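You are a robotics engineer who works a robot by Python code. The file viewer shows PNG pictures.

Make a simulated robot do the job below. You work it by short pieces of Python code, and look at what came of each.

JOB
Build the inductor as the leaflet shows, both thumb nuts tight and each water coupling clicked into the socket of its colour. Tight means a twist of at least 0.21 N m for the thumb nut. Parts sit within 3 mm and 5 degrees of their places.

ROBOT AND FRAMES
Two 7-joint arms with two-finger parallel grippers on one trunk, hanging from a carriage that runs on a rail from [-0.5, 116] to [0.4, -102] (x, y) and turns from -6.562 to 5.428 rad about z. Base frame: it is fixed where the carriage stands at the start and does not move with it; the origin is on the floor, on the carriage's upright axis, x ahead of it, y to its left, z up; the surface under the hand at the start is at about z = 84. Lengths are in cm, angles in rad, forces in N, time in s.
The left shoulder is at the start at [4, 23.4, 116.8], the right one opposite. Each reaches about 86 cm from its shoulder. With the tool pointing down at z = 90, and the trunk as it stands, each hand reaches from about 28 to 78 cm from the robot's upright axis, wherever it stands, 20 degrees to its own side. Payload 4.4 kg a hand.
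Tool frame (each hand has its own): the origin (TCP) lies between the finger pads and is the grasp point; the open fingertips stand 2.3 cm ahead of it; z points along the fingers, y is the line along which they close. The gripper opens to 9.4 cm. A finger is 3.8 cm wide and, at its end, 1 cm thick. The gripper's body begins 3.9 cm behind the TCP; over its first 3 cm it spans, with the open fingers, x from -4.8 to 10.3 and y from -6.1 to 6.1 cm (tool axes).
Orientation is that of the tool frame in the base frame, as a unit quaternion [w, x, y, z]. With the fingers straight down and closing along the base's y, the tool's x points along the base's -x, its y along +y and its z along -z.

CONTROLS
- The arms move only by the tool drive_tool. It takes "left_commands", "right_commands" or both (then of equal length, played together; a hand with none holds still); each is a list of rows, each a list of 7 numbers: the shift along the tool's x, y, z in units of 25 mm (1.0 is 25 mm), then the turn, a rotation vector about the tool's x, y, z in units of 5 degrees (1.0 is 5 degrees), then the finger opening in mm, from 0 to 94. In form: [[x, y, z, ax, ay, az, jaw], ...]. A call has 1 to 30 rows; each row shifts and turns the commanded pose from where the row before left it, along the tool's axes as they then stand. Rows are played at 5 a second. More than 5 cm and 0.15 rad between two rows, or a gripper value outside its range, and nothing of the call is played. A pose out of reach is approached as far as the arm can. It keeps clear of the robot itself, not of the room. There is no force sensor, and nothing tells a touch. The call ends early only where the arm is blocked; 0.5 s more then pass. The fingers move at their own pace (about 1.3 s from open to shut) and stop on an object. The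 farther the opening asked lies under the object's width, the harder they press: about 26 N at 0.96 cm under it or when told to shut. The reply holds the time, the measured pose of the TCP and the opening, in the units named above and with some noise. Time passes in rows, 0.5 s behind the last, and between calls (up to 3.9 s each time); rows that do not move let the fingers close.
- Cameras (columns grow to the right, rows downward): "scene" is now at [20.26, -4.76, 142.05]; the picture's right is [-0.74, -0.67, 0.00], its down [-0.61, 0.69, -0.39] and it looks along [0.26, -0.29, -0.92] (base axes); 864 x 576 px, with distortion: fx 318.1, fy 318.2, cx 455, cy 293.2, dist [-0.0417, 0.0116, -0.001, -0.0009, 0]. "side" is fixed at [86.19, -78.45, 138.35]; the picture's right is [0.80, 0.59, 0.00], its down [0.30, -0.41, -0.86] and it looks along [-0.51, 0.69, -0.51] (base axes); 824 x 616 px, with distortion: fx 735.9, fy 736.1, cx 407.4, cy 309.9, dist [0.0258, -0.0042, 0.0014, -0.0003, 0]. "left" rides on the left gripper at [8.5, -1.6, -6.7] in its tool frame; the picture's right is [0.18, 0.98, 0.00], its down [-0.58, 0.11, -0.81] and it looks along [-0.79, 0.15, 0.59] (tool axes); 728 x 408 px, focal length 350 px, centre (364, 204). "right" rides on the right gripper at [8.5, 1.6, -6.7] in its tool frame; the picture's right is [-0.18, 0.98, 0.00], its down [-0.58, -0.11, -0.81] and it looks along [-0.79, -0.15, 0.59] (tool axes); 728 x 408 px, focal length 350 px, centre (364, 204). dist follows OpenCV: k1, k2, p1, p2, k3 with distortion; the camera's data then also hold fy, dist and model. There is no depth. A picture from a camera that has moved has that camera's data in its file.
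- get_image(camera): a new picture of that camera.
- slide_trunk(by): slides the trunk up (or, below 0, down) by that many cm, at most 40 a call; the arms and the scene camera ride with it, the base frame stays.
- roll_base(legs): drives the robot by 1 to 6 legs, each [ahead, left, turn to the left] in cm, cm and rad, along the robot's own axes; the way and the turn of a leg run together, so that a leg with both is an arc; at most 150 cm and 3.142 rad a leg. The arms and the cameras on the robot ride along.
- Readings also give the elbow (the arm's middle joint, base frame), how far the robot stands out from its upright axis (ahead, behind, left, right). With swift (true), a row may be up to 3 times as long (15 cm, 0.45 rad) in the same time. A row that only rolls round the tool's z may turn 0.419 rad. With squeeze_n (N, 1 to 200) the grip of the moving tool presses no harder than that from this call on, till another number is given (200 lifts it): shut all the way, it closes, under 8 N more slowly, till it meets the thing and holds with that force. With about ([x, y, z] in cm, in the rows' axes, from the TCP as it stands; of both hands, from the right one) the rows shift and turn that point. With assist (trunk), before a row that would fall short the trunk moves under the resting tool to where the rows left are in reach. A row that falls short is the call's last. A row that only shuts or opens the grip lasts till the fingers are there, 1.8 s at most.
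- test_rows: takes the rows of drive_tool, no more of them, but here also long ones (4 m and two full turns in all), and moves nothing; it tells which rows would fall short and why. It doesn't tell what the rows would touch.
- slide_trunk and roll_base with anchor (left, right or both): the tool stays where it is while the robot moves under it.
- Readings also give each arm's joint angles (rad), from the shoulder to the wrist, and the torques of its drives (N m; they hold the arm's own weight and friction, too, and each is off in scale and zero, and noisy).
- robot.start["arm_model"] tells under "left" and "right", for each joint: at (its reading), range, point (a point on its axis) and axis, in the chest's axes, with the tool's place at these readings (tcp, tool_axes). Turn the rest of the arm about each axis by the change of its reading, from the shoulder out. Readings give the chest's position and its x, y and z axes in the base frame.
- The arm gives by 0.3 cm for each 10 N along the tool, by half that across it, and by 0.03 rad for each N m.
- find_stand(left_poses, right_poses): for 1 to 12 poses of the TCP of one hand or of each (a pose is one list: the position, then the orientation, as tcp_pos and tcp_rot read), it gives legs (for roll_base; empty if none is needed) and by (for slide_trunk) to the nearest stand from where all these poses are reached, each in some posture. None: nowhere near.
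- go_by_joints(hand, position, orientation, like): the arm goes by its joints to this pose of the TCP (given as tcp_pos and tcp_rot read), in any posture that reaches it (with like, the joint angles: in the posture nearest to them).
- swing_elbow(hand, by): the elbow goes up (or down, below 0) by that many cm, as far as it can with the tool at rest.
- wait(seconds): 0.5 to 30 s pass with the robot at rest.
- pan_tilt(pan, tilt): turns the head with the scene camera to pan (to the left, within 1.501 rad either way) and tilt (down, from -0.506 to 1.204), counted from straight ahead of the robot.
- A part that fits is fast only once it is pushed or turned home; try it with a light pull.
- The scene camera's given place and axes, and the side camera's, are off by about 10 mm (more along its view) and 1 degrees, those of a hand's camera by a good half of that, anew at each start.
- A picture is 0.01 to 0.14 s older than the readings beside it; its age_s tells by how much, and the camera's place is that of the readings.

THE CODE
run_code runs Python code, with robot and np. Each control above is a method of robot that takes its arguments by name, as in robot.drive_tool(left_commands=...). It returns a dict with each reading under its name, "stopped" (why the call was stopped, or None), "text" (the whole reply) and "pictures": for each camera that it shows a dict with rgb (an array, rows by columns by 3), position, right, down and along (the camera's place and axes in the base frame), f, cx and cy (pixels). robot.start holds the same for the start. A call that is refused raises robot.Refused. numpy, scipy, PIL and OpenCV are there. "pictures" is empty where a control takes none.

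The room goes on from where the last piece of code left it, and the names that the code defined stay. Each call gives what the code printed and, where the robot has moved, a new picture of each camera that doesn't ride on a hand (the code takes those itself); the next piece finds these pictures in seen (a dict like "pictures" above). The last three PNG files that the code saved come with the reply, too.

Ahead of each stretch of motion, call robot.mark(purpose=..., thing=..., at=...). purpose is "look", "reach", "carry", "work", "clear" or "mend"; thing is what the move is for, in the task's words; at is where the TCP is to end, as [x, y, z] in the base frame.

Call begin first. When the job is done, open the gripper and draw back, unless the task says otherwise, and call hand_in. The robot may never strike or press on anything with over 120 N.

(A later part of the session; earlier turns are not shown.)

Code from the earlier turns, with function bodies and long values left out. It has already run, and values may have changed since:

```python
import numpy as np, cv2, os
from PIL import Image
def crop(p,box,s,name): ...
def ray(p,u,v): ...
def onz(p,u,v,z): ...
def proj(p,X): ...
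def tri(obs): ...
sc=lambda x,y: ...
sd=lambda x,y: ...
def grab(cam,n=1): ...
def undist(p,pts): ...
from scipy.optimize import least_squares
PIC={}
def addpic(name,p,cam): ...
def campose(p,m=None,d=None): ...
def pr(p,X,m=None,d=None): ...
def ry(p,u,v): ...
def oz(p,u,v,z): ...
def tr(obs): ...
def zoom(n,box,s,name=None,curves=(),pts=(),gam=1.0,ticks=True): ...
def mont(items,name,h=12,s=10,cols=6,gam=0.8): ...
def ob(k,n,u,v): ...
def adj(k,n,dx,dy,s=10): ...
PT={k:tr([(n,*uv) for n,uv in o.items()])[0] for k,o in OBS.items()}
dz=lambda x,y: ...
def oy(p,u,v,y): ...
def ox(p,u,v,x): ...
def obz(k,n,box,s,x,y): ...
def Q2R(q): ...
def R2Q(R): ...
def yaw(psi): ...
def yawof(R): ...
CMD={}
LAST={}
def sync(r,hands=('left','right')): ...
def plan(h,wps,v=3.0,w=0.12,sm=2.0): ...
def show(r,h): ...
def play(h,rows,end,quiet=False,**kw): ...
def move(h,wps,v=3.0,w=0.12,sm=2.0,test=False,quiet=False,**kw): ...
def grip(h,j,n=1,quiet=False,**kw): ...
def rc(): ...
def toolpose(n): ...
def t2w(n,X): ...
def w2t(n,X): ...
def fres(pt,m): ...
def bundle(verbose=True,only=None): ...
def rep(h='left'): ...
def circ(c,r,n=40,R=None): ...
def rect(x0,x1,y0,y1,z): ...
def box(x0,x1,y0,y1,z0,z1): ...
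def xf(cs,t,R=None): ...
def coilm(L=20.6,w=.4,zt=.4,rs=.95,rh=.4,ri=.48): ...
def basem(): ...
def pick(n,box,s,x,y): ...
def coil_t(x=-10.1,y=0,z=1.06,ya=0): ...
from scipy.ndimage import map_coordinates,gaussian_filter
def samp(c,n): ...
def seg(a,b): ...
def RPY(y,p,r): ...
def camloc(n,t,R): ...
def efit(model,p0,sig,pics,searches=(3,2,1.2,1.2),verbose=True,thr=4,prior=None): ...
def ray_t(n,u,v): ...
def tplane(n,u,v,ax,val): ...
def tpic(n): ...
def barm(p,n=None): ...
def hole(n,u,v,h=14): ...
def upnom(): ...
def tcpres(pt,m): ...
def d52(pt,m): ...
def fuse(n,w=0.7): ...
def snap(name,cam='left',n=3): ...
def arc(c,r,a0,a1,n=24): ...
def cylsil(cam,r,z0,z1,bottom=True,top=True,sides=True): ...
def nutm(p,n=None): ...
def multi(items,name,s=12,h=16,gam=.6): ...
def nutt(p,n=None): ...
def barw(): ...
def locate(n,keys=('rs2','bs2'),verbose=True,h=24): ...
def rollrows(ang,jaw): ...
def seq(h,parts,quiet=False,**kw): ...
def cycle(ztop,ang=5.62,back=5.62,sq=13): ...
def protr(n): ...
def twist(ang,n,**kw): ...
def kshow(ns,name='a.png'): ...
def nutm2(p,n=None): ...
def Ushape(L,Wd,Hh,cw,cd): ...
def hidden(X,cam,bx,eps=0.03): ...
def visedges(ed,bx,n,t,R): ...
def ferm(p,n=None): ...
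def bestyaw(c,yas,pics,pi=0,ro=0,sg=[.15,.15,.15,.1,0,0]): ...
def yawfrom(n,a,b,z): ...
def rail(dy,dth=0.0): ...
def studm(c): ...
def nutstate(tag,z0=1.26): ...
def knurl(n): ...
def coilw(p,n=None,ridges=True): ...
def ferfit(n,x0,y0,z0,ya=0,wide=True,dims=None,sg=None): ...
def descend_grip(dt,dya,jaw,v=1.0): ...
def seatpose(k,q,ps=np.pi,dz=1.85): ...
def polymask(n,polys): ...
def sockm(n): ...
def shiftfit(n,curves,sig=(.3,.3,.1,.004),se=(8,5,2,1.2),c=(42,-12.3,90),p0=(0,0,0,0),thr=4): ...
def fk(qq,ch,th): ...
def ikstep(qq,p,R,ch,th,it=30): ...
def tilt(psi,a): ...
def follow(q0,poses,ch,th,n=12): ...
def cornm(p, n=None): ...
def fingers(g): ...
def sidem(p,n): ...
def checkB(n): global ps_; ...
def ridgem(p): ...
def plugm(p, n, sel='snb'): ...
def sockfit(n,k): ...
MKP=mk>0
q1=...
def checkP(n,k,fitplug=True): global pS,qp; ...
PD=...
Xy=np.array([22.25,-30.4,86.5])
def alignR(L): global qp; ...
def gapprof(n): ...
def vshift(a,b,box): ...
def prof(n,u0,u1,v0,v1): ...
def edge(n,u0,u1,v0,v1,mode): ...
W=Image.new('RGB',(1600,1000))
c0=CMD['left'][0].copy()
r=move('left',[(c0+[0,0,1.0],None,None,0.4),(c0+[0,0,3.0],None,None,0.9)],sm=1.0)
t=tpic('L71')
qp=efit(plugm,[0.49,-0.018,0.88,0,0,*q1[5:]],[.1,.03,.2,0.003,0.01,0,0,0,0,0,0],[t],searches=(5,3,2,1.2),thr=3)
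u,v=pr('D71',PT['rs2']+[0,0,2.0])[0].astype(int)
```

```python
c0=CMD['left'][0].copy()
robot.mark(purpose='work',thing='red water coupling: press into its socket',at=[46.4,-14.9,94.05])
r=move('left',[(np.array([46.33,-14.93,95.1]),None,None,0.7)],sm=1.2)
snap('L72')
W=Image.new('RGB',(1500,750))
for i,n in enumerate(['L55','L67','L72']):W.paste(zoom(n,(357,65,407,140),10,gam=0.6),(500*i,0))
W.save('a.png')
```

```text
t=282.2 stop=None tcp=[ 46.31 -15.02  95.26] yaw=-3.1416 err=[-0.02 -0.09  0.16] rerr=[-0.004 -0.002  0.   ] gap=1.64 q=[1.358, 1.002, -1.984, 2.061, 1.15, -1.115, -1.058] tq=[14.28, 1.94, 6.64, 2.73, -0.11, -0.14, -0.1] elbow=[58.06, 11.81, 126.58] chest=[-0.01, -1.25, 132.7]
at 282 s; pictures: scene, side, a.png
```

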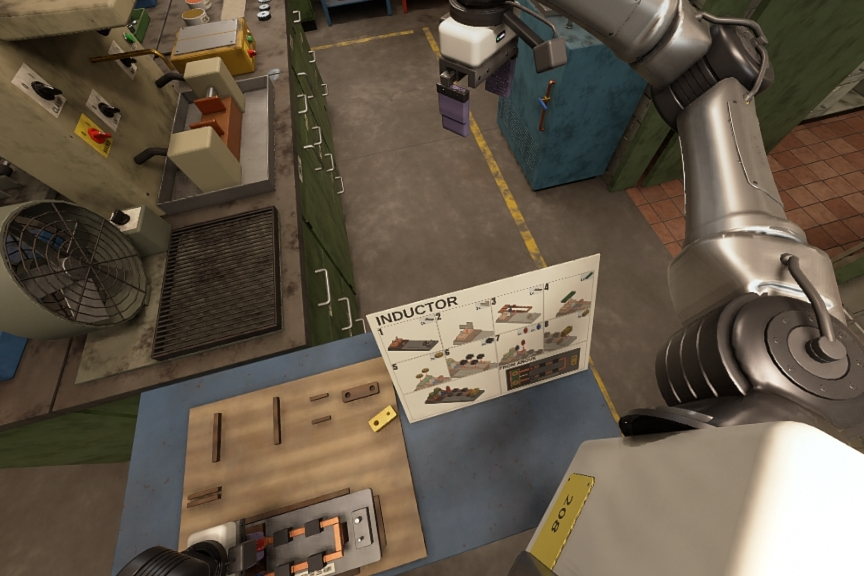

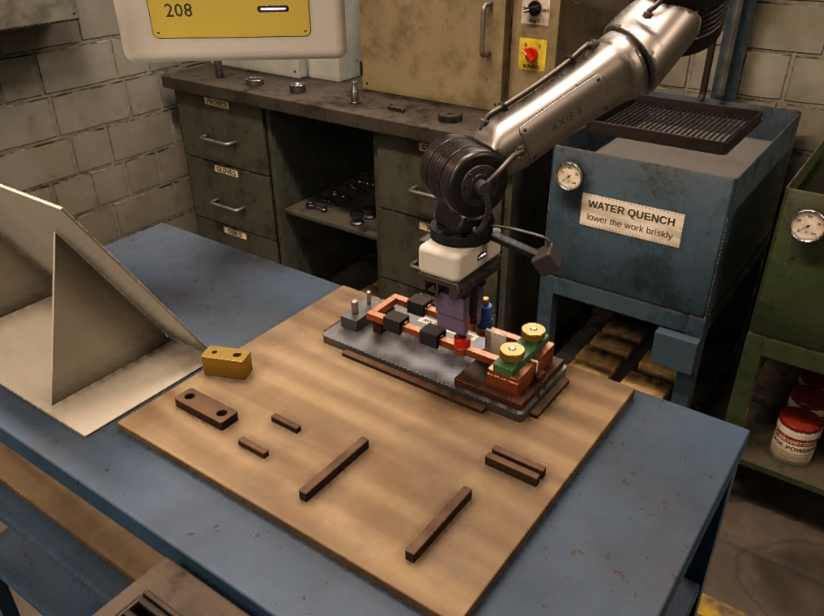

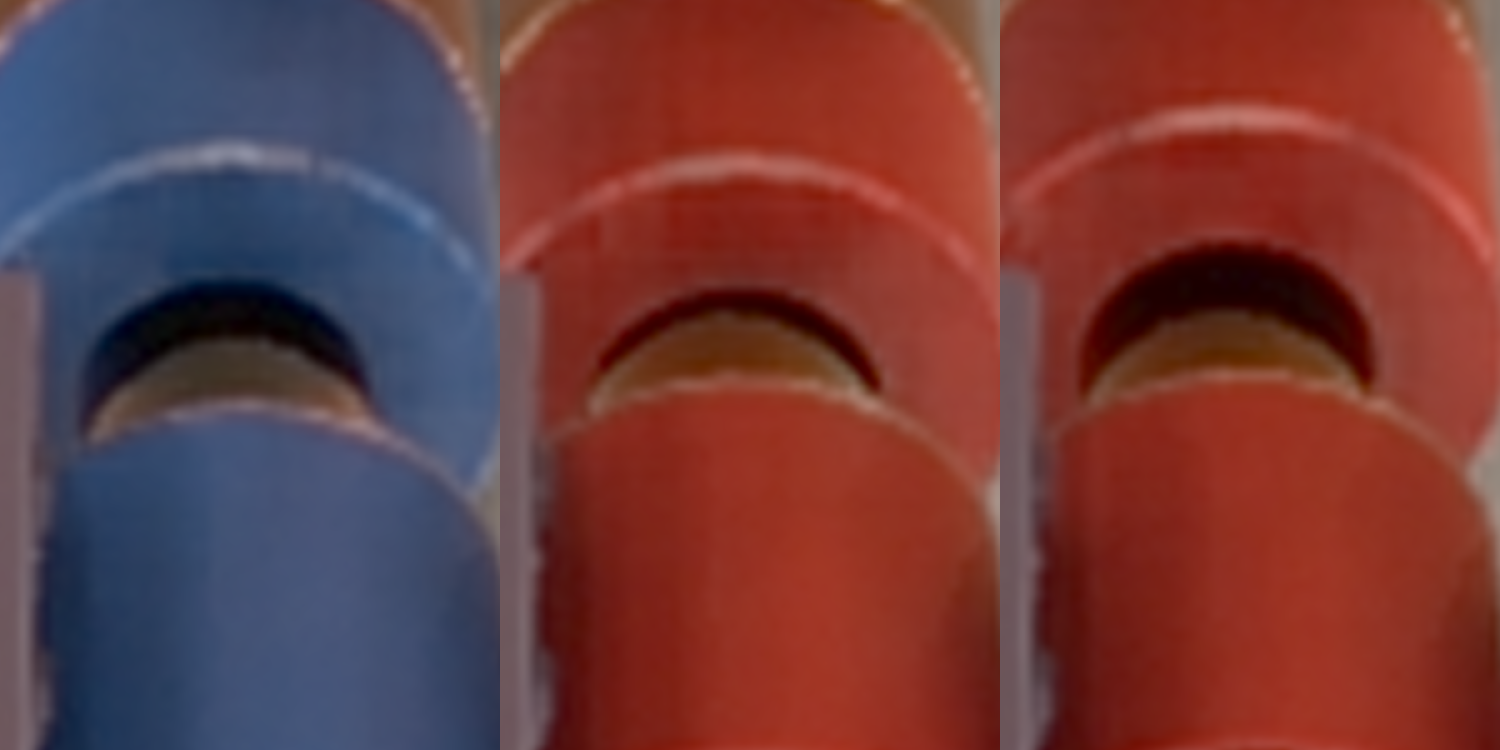

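```python
c0=CMD['left'][0].copy()
r=move('left',[(np.array([46.35,-14.93,94.85]),None,None,0.3),(np.array([46.35,-14.93,93.18]),None,None,0.3)],sm=1.0)
snap('L73')
def depth(n):
    t=tpic(n);PIC[t]['mask']=MKP
    f=efit(lambda p,nn:plugm(p,nn,'n'),[0.485,-0.018,0.8,0,0,*q1[5:]],[0,.03,.3,0,0,0,0,0,0,0,0],[t],searches=(6,4,2,1.2),thr=3,verbose=False)
    vb=pr(t,[[0.485+0.965,-0.198,f[2]+1.79]])[0][1]
    rim=edge(n,379,384,vb-5,vb+1.5,'peak')
    zs=np.arange(2.0,3.4,0.002);vs=np.array([pr(t,[[0.485+0.965,-0.018-0.18,z]])[0][1] for z in zs]);zr=np.interp(-rim,-vs,zs)
    print(n,'plug top z',f[2].round(3),'rim z',round(zr,3),'top above rim',round(zr-f[2],3));return f[2],zr-f[2]
zt,d=depth('L73')
if d<1.84:
    robot.mark(purpose='work',thing='red water coupling: check with a light pull',at=[46.4,-14.9,94.3])
    r=move('left',[(np.array([46.35,-14.93,93.78+(zt-0.62)+0.35]),None,None,0.45)],sm=1.0)
    snap('L74');depth('L74');print(vshift('L73','L74',(364,64,402,86)),vshift('L73','L74',(368,135,402,195)))
W=Image.new('RGB',(1000,800))
for i,n in enumerate(['L73','L74']):
    if n in PIC:W.paste(zoom(n,(357,65,407,145),10,gam=0.6),(500*i,0))
W.save('a.png')
```

```text
t=283.9 stop=None tcp=[ 46.56 -14.83  94.06] yaw=3.1396 err=[0.21 0.1  0.88] rerr=[-0.004 -0.002 -0.002] gap=1.64 q=[1.347, 0.984, -2.009, 2.037, 1.134, -1.087, -1.051] tq=[7.56, 1.31, 2.05, -2.15, -0.91, 0.37, -0.1] elbow=[57.87, 10.96, 126.48] chest=[0.03, -1.18, 132.88]
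L73 plug top z 0.903 rim z 2.669 top above rim 1.766
t=285.2 stop=None tcp=[ 46.52 -14.87  94.2 ] yaw=3.1396 err=[ 0.17  0.06 -0.21] rerr=[-0.006 -0.002 -0.002] gap=1.64 q=[1.351, 0.99, -2.005, 2.04, 1.138, -1.091, -1.056] tq=[16.88, 3.02, 8.85, 4.4, 0.42, -0.22, -0.03] elbow=[57.95, 11.26, 126.42] chest=[0.02, -1.3, 132.84]
L74 plug top z 0.876 rim z 2.762 top above rim 1.887
[-0.08 -1.58] [0.08 0.78]
at 285 s; pictures: scene, side, a.png
```

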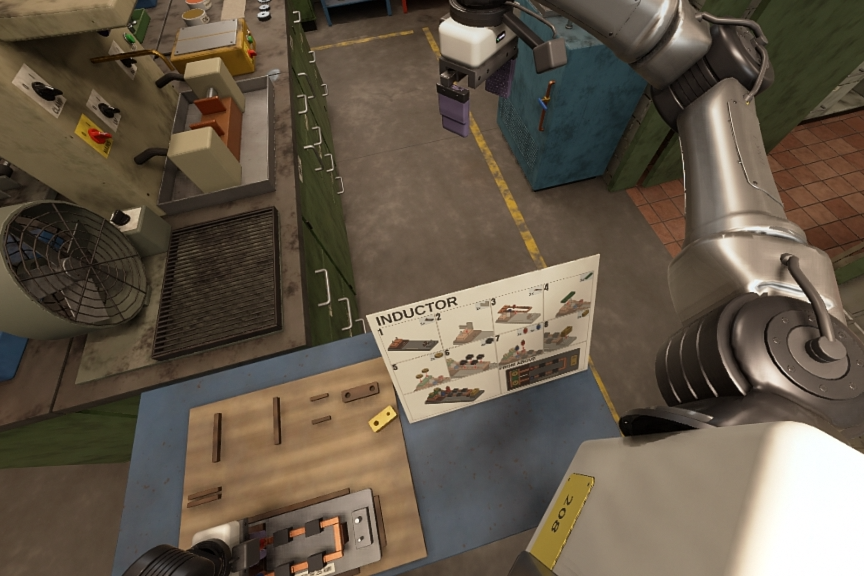

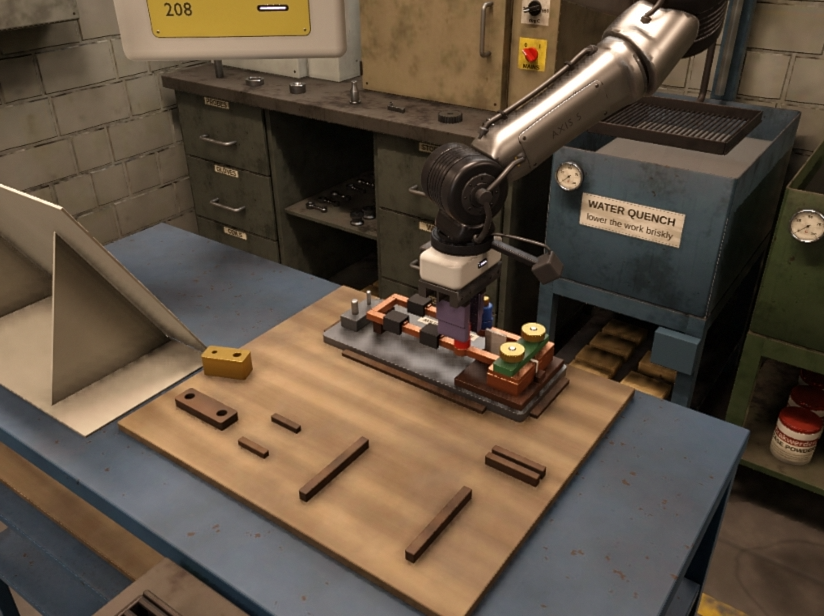

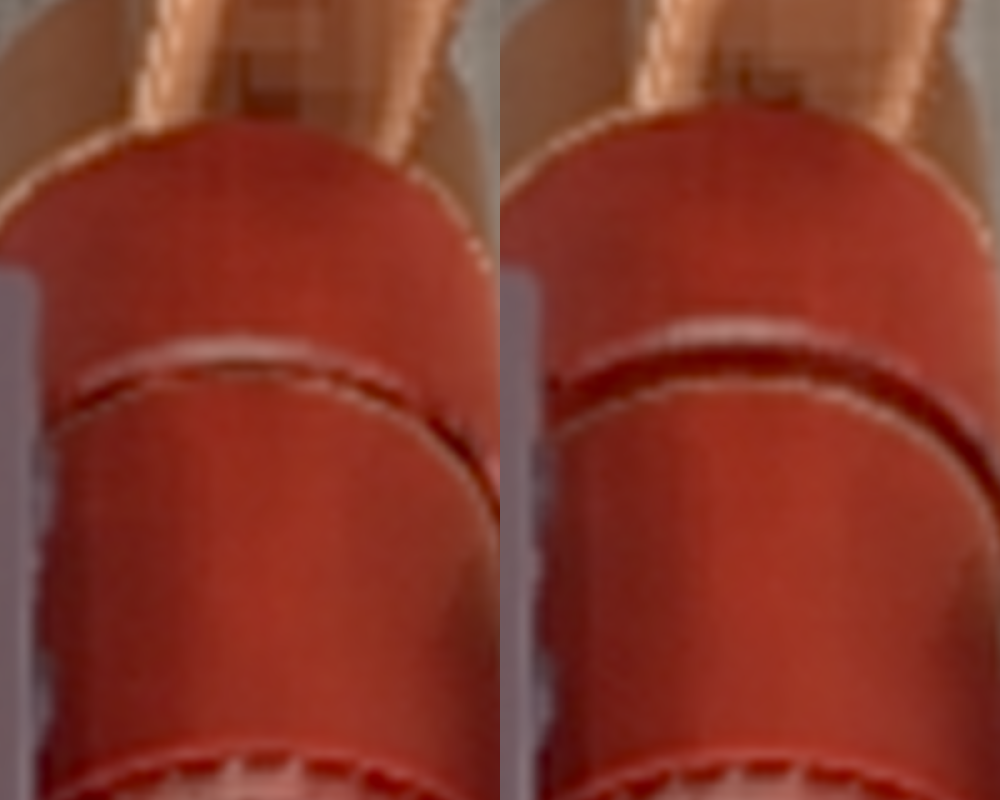

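```python
for i in range(3):
    r=robot.wait(seconds=1.0);LAST.update(r);n='L75_%d'%i;snap(n)
    print(r['time_s'],np.round(np.array(r['left_tcp_pos'])-CMD['left'][0],2),r['left_joint torques']);depth(n)
    print(vshift('L74',n,(364,64,402,86)))
```

```text
286.2 [ 0.17  0.06 -0.17] [17.23, 1.88, 7.3, 3.42, 0.33, -0.06, -0.05]
L75_0 plug top z 0.875 rim z 2.815 top above rim 1.94
[-0.08 -0.98]
287.2 [ 0.17  0.06 -0.17] [17.5, 1.42, 7.53, 3.38, 0.33, -0.18, -0.05]
L75_1 plug top z 0.874 rim z 2.815 top above rim 1.94
[-0.06 -0.98]
288.2 [ 0.17  0.06 -0.17] [16.69, 2.33, 8.81, 3.61, 0.17, -0.14, -0.06]
L75_2 plug top z 0.874 rim z 2.816 top above rim 1.942
[-0.05 -0.99]
at 288 s; pictures: scene, side
```

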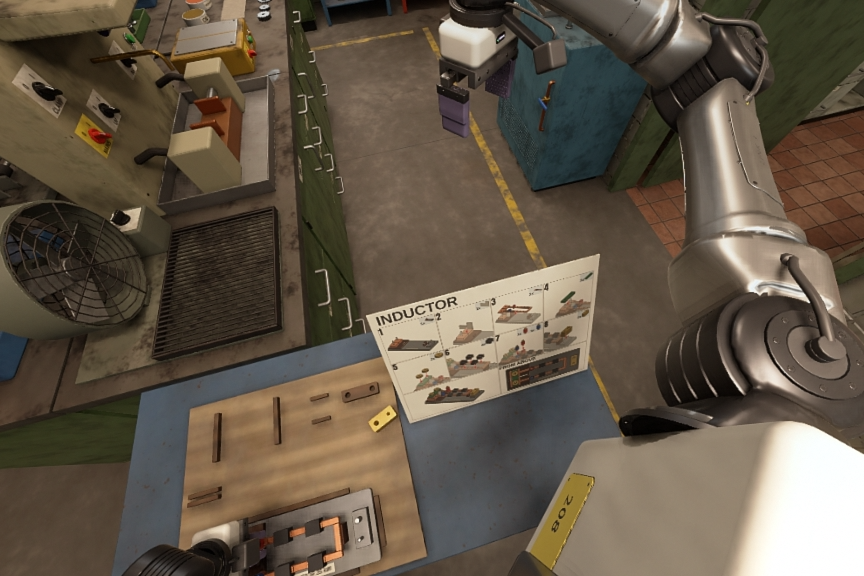

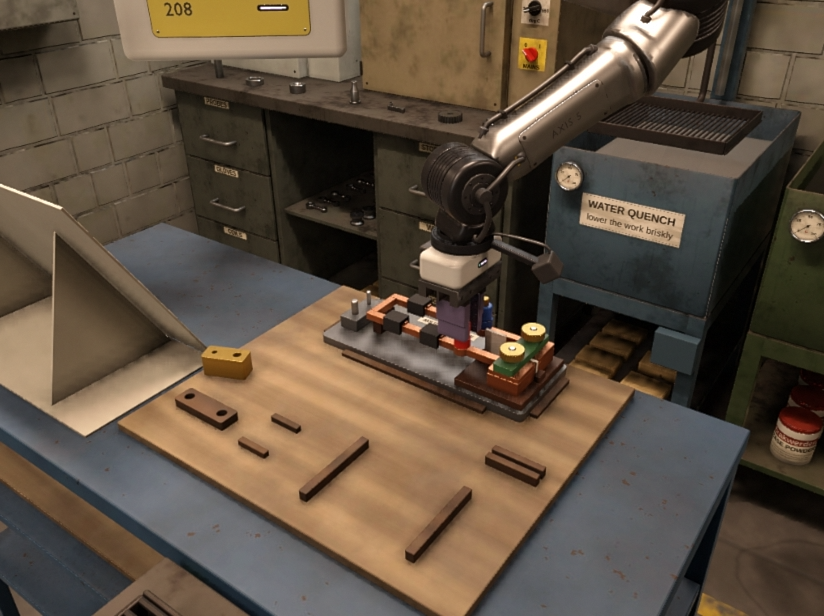

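```python
robot.mark(purpose='mend',thing='red water coupling: lift clear and press home again',at=[46.4,-14.9,94.05])
c0=CMD['left'][0].copy()
r=move('left',[(c0+[0,0,1.5],None,None,0.5)],sm=1.0)
r=move('left',[(np.array([46.35,-14.93,94.5]),None,None,0.4)],sm=1.0)
ez=r['left_tcp_pos'][2]-CMD['left'][0][2];snap('L76')
if ez<0.42:
    r=move('left',[(np.array([46.35,-14.93,93.2]),None,None,0.3)],sm=1.0)
    snap('L77');zt,d=depth('L77')
W=Image.new('RGB',(1000,800))
for i,n in enumerate(['L76','L77']):
    if n in PIC:W.paste(zoom(n,(357,65,407,145),10,gam=0.6),(500*i,0))
W.save('a.png')
```

```text
t=289.2 stop=None tcp=[ 46.35 -14.77  95.94] yaw=-3.1416 err=[0.   0.16 0.03] rerr=[-0.006 -0.002  0.   ] gap=1.64 q=[1.379, 1.007, -1.991, 2.072, 1.164, -1.121, -1.059] tq=[14.08, 1.94, 7.1, 2.41, 0.12, -0.12, -0.07] elbow=[58.05, 11.73, 127.59] chest=[0.04, -1.29, 132.86]
t=290.5 stop=None tcp=[ 46.44 -14.77  94.76] yaw=-3.1416 err=[0.09 0.16 0.26] rerr=[-0.004 -0.002  0.   ] gap=1.64 q=[1.353, 0.993, -1.997, 2.047, 1.145, -1.101, -1.058] tq=[13.54, 2.1, 6.29, 1.1, -0.11, 0.04, -0.03] elbow=[57.99, 11.53, 126.78] chest=[0.05, -1.29, 132.86]
t=291.8 stop=None tcp=[ 46.5  -15.    94.02] yaw=3.1396 err=[ 0.15 -0.07  0.82] rerr=[-0.004 -0.002 -0.002] gap=1.64 q=[1.339, 0.986, -1.997, 2.037, 1.133, -1.093, -1.054] tq=[8.08, 1.45, 2.7, -2.38, -0.87, 0.5, -0.06] elbow=[58.07, 11.23, 126.35] chest=[0.04, -1.2, 132.82]
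L77 plug top z 0.876 rim z 2.64 top above rim 1.764
at 292 s; pictures: scene, side, a.png
```

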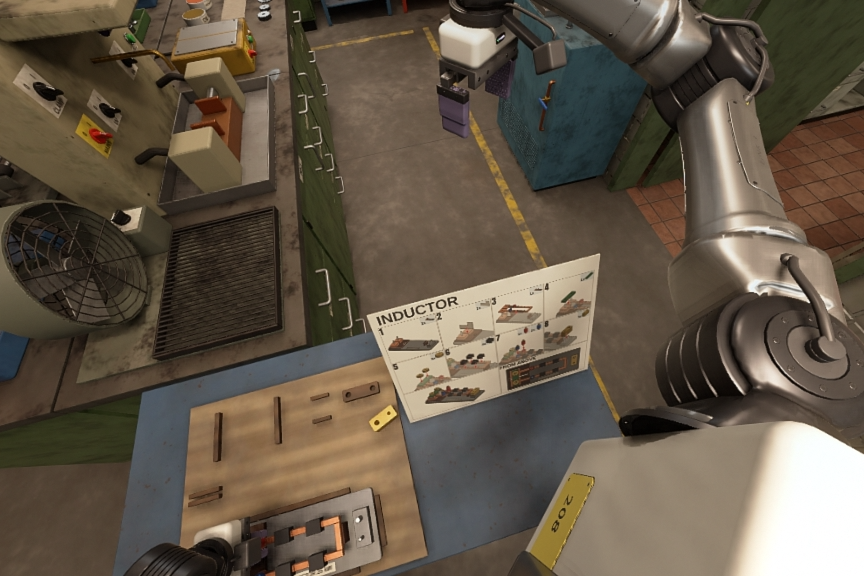

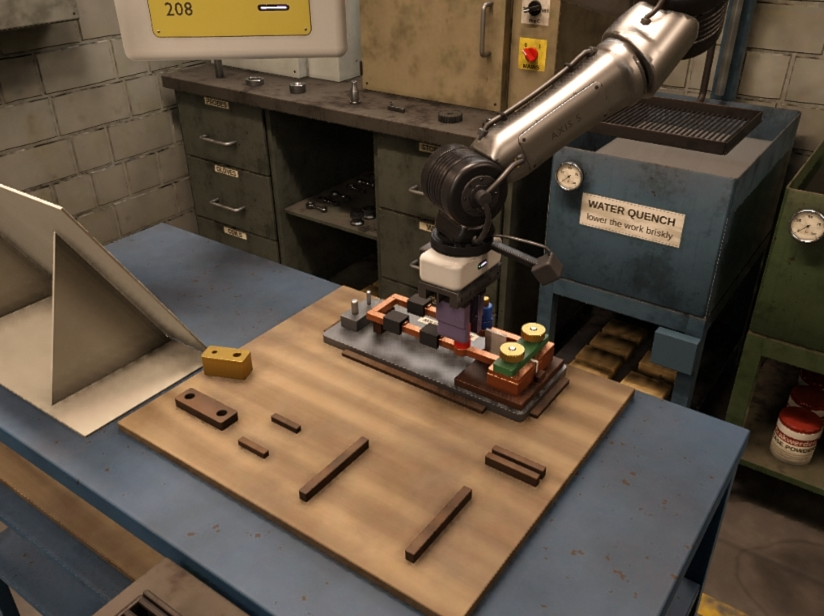

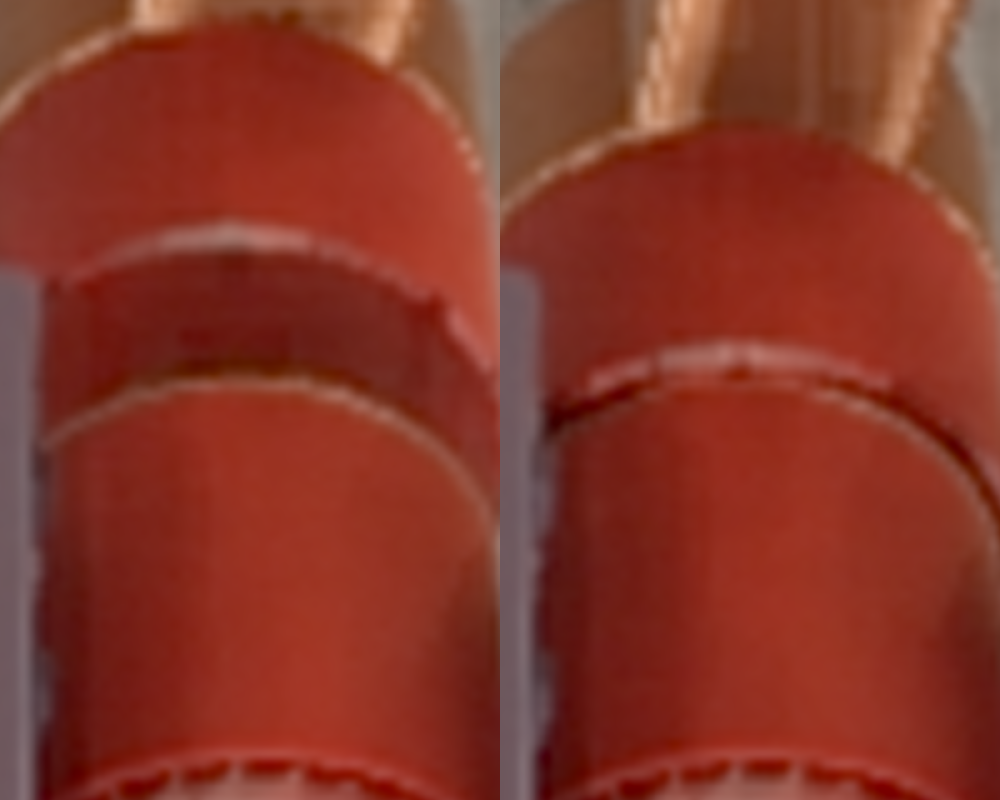

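```python
robot.mark(purpose='work',thing='red water coupling: check with a light pull',at=[46.4,-14.9,94.1])
r=move('left',[(np.array([46.35,-14.93,94.0]),None,None,0.4),(np.array([46.35,-14.93,94.305]),None,None,0.12)],sm=1.0)
snap('L78');depth('L78');print(vshift('L77','L78',(364,64,402,86)),vshift('L77','L78',(368,135,402,195)))
r=robot.wait(seconds=0.6);LAST.update(r);snap('L79');depth('L79');print(vshift('L77','L79',(364,64,402,86)),np.round(np.array(r['left_tcp_pos'])-CMD['left'][0],2),r['left_joint torques'])
W=Image.new('RGB',(1500,800))
for i,n in enumerate(['L77','L78','L79']):W.paste(zoom(n,(357,65,407,145),10,gam=0.6),(500*i,0))
W.save('a.png')
```

```text
t=293.1 stop=None tcp=[ 46.5  -14.99  94.03] yaw=3.1396 err=[ 0.15 -0.06 -0.28] rerr=[-0.004 -0.002 -0.002] gap=1.64 q=[1.339, 0.99, -1.995, 2.037, 1.134, -1.094, -1.058] tq=[15.72, 1.7, 8.26, 3.18, 0.22, -0.08, -0.1] elbow=[57.8, 11.42, 125.95] chest=[-0.05, -1.25, 132.77]
L78 plug top z 0.876 rim z 2.652 top above rim 1.776
[0.03 0.17] [0.13 0.04]
L79 plug top z 0.876 rim z 2.649 top above rim 1.772
[0.04 0.14] [ 0.15 -0.06 -0.28] [15.83, 1.77, 7.53, 2.43, 0.2, -0.1, -0.04]
at 294 s; pictures: scene, side, a.png
```

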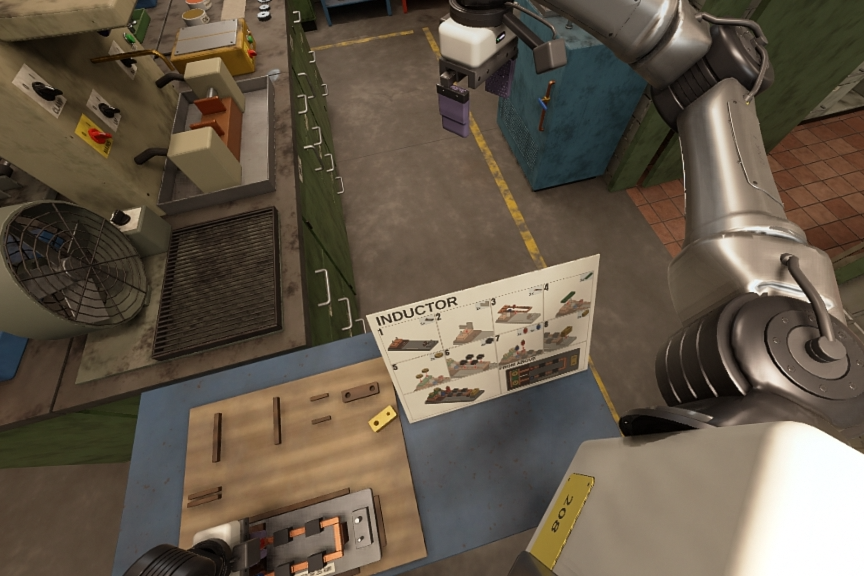

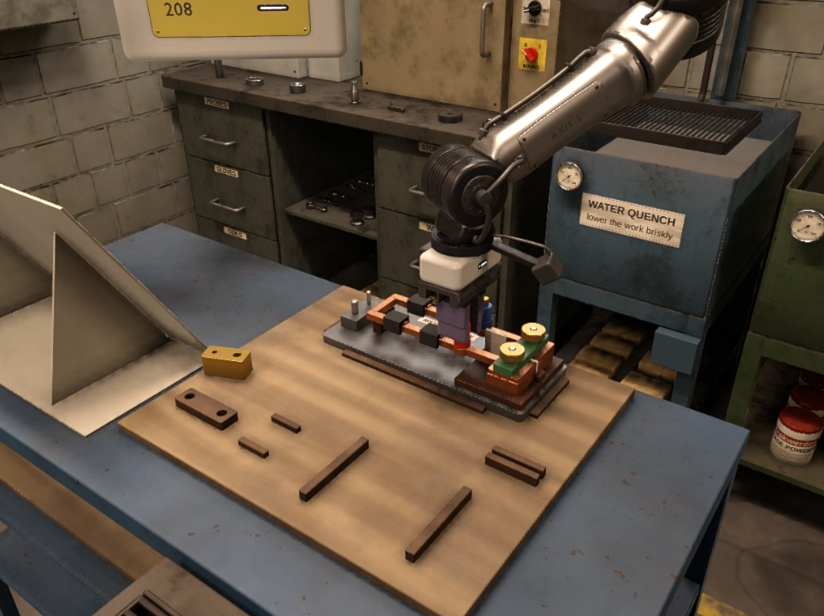

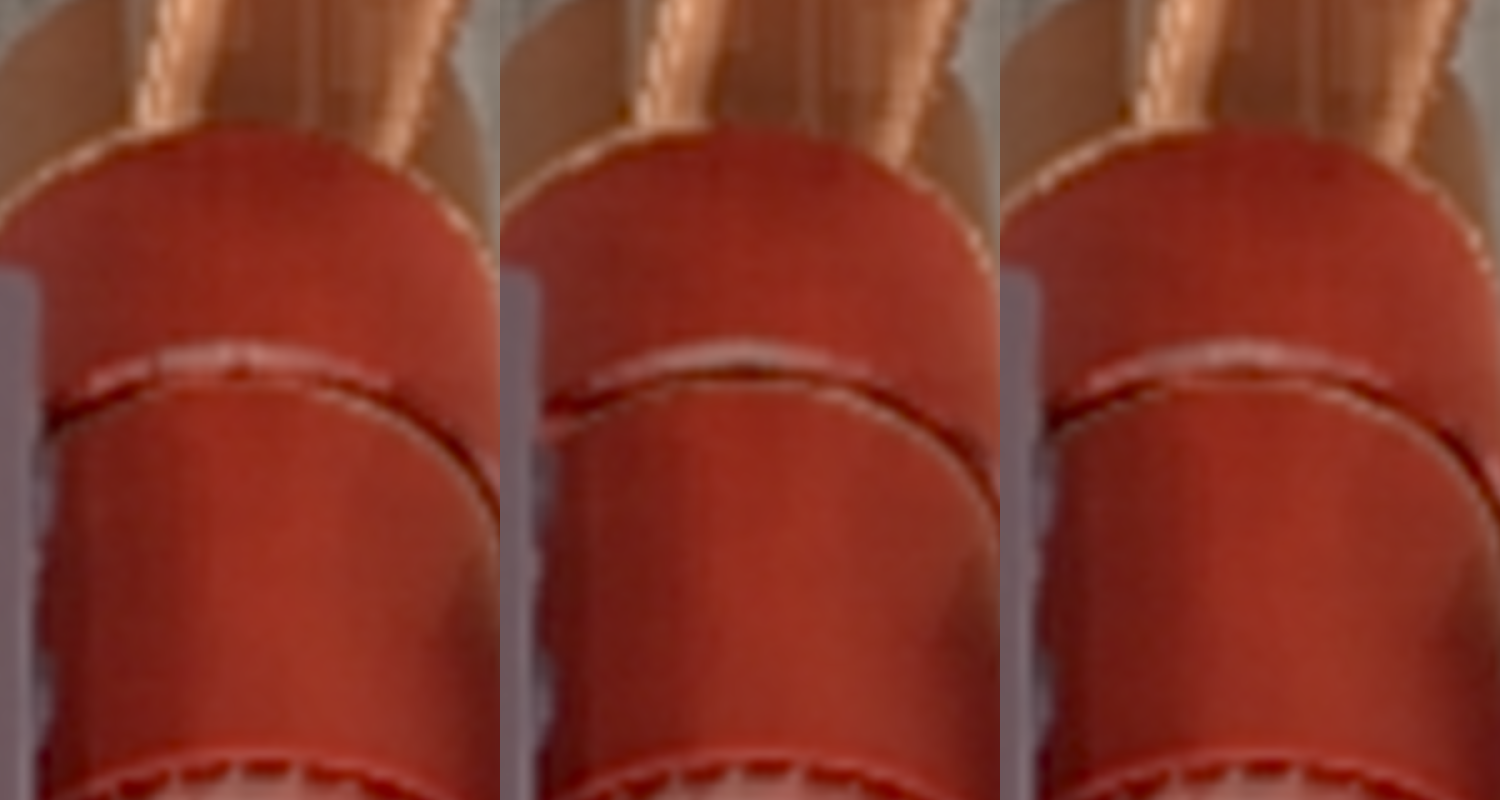

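```python
T=[]
for i in range(12):
    g=robot.get_image(camera='left')
    if i==0:print([k for k in g if k not in('pictures',)])
    if 'left_joint torques' in g:T.append(g['left_joint torques']+g['left_tcp_pos']+[g['time_s']])
print(np.array(T))
free=np.array([[14.52,1.96,6.75,1.86,-0.04,0.04,-0.05],[14.21,1.69,6.61,1.29,-0.02,0.02,0.06],[13.7,2.83,6.52,2.2,0.05,-0.06,-0.06],[14.28,1.94,6.64,2.73,-0.11,-0.14,-0.1],[14.08,1.94,7.1,2.41,0.12,-0.12,-0.07],[14.1,2.1,6.5,0.93,0.01,-0.11,0.01]])
print(free.mean(0).round(2),free.std(0).round(2))
t_,M_,pts,ax=fk(np.array(LAST['left_joint angles']),np.array(LAST['chest position']),-0.898)
P0=t_+[0.5,0,-3.1];J=np.vstack([np.cross(ax,(P0-pts)/100).T,ax.T]).T
sg_=np.array([.45,.45,.45,.55,.09,.09,.06])
def wrench(tq,base=free.mean(0)):
    tq=np.atleast_2d(tq);d=tq.mean(0)-base;s=sg_*np.sqrt(1/len(tq)+1/6)
    A=np.vstack([J/s[:,None],np.diag([1/10,1/10,1/50,1/.15,1/.15,1/.05])]);b=np.r_[d/s,np.zeros(6)]
    w=np.linalg.lstsq(A,b,rcond=None)[0];C=np.linalg.inv(A.T@A);return w[:3].round(1),np.sqrt(np.diag(C))[:3].round(1)
for k,v in dict(press1=[10.28,1.81,3.09,-1.92,-0.81,0.31,-0.06],press2=[6.66,0.34,2.16,-2.99,-0.89,0.55,-0.14],press4=[8.08,1.45,2.7,-2.38,-0.87,0.5,-0.06],L64=[16.33,2.73,7.8,3.92,0.37,-0.29,-0.11],L69=[16.9,3.26,8.85,4.75,0.47,-0.36,-0.09],L74=[16.88,3.02,8.85,4.4,0.42,-0.22,-0.03],
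   stop=[[17.23,1.88,7.3,3.42,0.33,-0.06,-0.05],[17.5,1.42,7.53,3.38,0.33,-0.18,-0.05],[16.69,2.33,8.81,3.61,0.17,-0.14,-0.06],[16.66,2.13,7.68,3.57,0.3,-0.08,-0.11]],now=[[15.72,1.7,8.26,3.18,0.22,-0.08,-0.1],[15.83,1.77,7.53,2.43,0.2,-0.1,-0.04]],enter=[[13.57,1.99,5.24,0.41,-0.29,0.02,-0.16],[13.54,2.1,6.29,1.1,-0.11,0.04,-0.03]]).items():print(k,wrench(v))
print('blue',wrench([14.77,2.82,7.46,4.04,0.58,-0.05,-0.07],np.mean([[11.96,1.01,6.95,2.59,0.03,-0.12,0.01],[11.97,2.06,6.09,1.91,0.0,-0.01,-0.12]],0)))
```

```text
['stopped', 'text', 'taken']
[]
[14.15  2.08  6.69  1.9   0.   -0.06 -0.04] [0.25 0.36 0.2  0.63 0.07 0.07 0.05]
press1 (array([  3.9,  -4. , -18.3]), array([0.7, 0.8, 1.3]))
press2 (array([  3.3,  -6.2, -27.9]), array([0.7, 0.8, 1.3]))
press4 (array([  3.7,  -5.1, -23.8]), array([0.7, 0.8, 1.3]))
L64 (array([-1.5,  2.6,  9. ]), array([0.7, 0.8, 1.3]))
L69 (array([-2. ,  3.5, 12.7]), array([0.7, 0.8, 1.3]))
L74 (array([-1.8,  2.7, 11.6]), array([0.7, 0.8, 1.3]))
stop (array([-1.5,  1.2,  8.7]), array([0.6, 0.6, 0.8]))
now (array([-1.2,  0.4,  5.7]), array([0.6, 0.7, 1. ]))
enter (array([ 1.2, -1. , -4.1]), array([0.6, 0.7, 1. ]))
blue (array([-1.8,  2.7,  9.9]), array([0.7, 0.8, 1.3]))
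at 294 s; pictures: none, as the robot has not moved
```

```python
def ym(p,n):
    # origin: top centre between the holes; local x toward the big hole; tool-frame pictures are flipped
    x,y,z,ya,pi,ro,L,Wd,Hh,rb,rs,hs=p;R=RPY(ya,pi,ro);cam=camloc(n,(x,y,z),R);c=0.2;cs=[circ((hs/2,0,0),rb),circ((-hs/2,0,0),rs)]
    for s_ in(-1,1):
        cs+=[seg((-L/2+c,s_*Wd/2,0),(L/2-c,s_*Wd/2,0)),seg((s_*L/2,-Wd/2+c,0),(s_*L/2,Wd/2-c,0))]
        if s_*cam[1]>Wd/2:cs.append(seg((-L/2+c,s_*Wd/2,-Hh),(L/2-c,s_*Wd/2,-Hh)))
        if s_*cam[0]>L/2:cs.append(seg((s_*L/2,-Wd/2+c,-Hh),(s_*L/2,Wd/2-c,-Hh)))
    for sx in(-1,1):
        for sy in(-1,1):
            if (sx*cam[0]>L/2)!=(sy*cam[1]>Wd/2):
                cc=np.array([sx*(L/2-c),sy*(Wd/2-c)]);d=cam[:2]-cc;d/=np.linalg.norm(d);nn=np.array([-d[1],d[0]]);nn*=np.sign(nn@cc);e=cc+c*nn
                cs.append(seg((*e,-.1),(*e,-Hh+.1)))
    return xf(cs,(x,y,z),R)
py=efit(ym,[22.27,-30.4,87.82,0.398,0,0,5.4,2.5,2.77,.53,.36,3.0],[.3,.3,.1,.05,0,0,.3,.3,.1,.1,.1,.05],['D64','S64','L40','S38'],searches=(5,3,2,1.2),thr=3)
ims=[]
for n in ['D64','S64','L40','S38']:
    u_,v_=pr(n,Xy)[0];d=np.linalg.norm(campose(PIC[n])[1]-Xy);h=PIC[n]['f']*4.0/d*1.1
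    ims.append(zoom(n,(u_-h,v_-h,u_+h,v_+h),500/(2*h),gam=0.8,curves=ym(py,n)))
W=Image.new('RGB',(1000,1000))
for i,im in enumerate(ims):W.paste(im,(500*(i%2),500*(i//2)))
W.save('a.png')
print('leaflet',tr([('S38',330+286/5,150+995/5),('D64',204.5,349)]),tr([('S38',330+17/5,150+298/5),('D64',61,206),('S64',366.5,315)]))
ims=[]
for n in ['D64','S64','S38','L45']:
    Xp=np.array([29.4,-12.4,88.5]);u_,v_=pr(n,Xp)[0];d=np.linalg.norm(campose(PIC[n])[1]-Xp);h=PIC[n]['f']*5/d*1.1
    ims.append(zoom(n,(u_-h,v_-h,u_+h,v_+h),600/(2*h),gam=0.8,curves=[circ(PT['pinbig'],.47),circ(PT['pinsm'],.3),circ(PT['pinbig']-[0,0,2],.47),circ(PT['pinsm']-[0,0,2],.3)]))
W=Image.new('RGB',(1200,1200))
for i,im in enumerate(ims):W.paste(im,(600*(i%2),600*(i//2)))
W.save('b.png')
```

```text
fit [22.215, -30.381, 87.794, 0.4, 0.0, 0.0, 5.497, 2.647, 2.72, 0.483, 0.313, 2.997] n 531 med px 0.18
leaflet (array([ 16.34935879, -28.92194336,  85.42522109]), [[2.7, -5.3], [1.3, 0.0]]) (array([ 17.30011274, -43.31986701, 110.52925187]), [[0.3, -0.1], [-0.0, -0.0], [-0.4, 0.3]])
at 294 s; pictures: a.png, b.png
```

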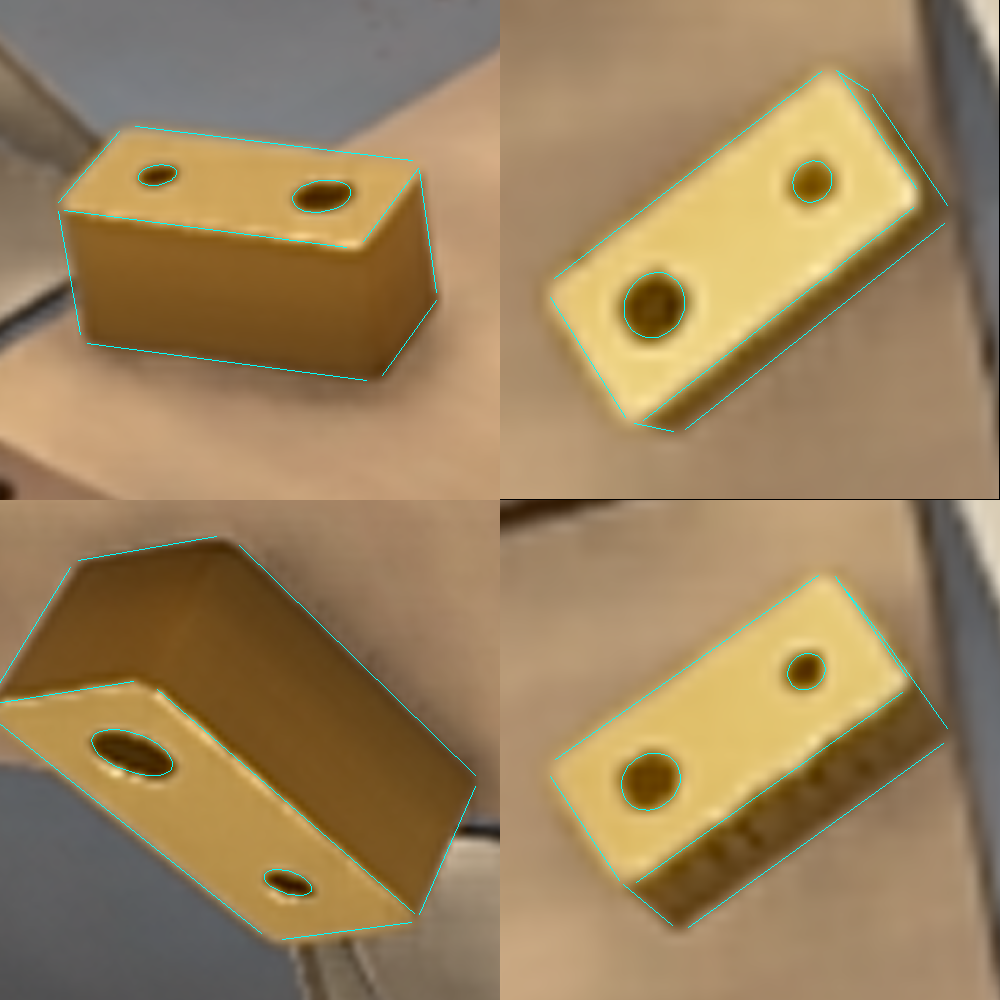

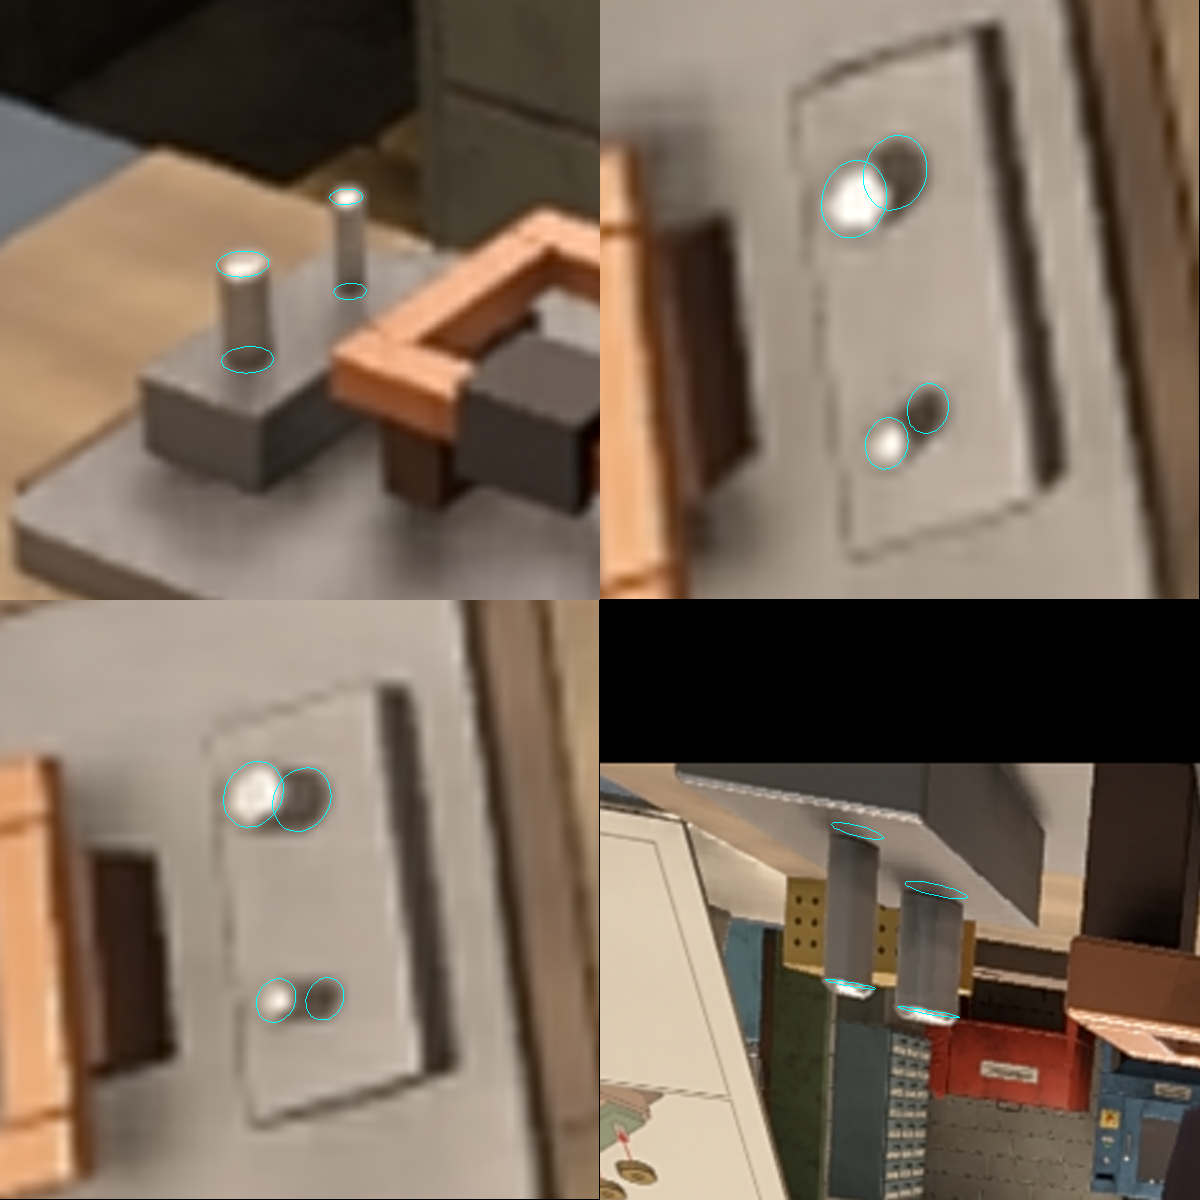

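```python
c0=CMD['left'][0].copy()
robot.mark(purpose='clear',thing='red water coupling',at=[46.4,-15.0,97.7])
r=seq('left',[('m',[0,0,-0.2],29),('g',29,1)],quiet=True)
c0=CMD['left'][0].copy()
Ry=yaw(py[3]+np.pi);GY=np.array([-0.3,0,0.6]);pk=py[:3]-Ry.apply(GY);hov=pk+[0,0,2.7]
robot.mark(purpose='reach',thing='yellow block',at=pk.round(1).tolist())
wps=[(c0+[0,0,3.8],None,29,1.6),(np.array([38,-20.5,97.8]),yaw(np.pi+0.15),42,3.2),(hov+[1.5,0.8,3.2],Ry,42,3.0),(hov+[0,0,1.3],None,42,1.7),(hov,None,42,1.3)]
t=move('left',wps,test=True)
if 'every row' in t['text']:
    r=move('left',wps)
    snap('L80');YD=list(py[6:])
    qy=efit(ym,[*w2t('L80',py[:3]),0,0,np.pi,*YD],[.3,.3,.15,.05,.003,.003,0.05,0.05,0.05,.03,.03,0.01],[tpic('L80')],searches=(6,4,2,1.2),thr=3)
    print(t2w('L80',qy[:3]))
    zoom('L80t',(230,0,530,230),4,'a.png',curves=ym(qy,'L80t'),gam=0.7)
    snap('D80','side',8);u,v=pr('D80',[46.9,-12.3,92.3])[0].astype(int)
    zoom('D80',(u-45,v-35,u+45,v+35),12,'b.png',curves=[c for k in('rs2','bs2') for c in plugm([*(PT[k]+[0,0,1.85]),0,0,*PD],'D80','nb')],gam=0.7)
```

```text
16 every row is in reach
t=298.2 stop=None tcp=[ 22.73 -30.33  91.04] yaw=-2.7472 err=[ 0.24 -0.07 -0.05] rerr=[ 0.0008 -0.0039 -0.0056] gap=4.13 q=[1.173, 0.278, -1.876, 1.834, 1.075, -1.302, -0.159] tq=[17.57, -0.77, 7.57, 3.02, 0.04, 0.02, 0.07] elbow=[47.42, -11.64, 117.45] chest=[-0.04, -1.16, 132.52]
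fit [-0.565, -0.047, 3.263, -0.003, -0.018, 3.138, 5.541, 2.611, 3.015, 0.562, 0.341, 2.994] n 442 med px 0.25
[ 22.19132435 -30.48392012  87.77986949]
at 298 s; pictures: scene, side, a.png, b.png
```

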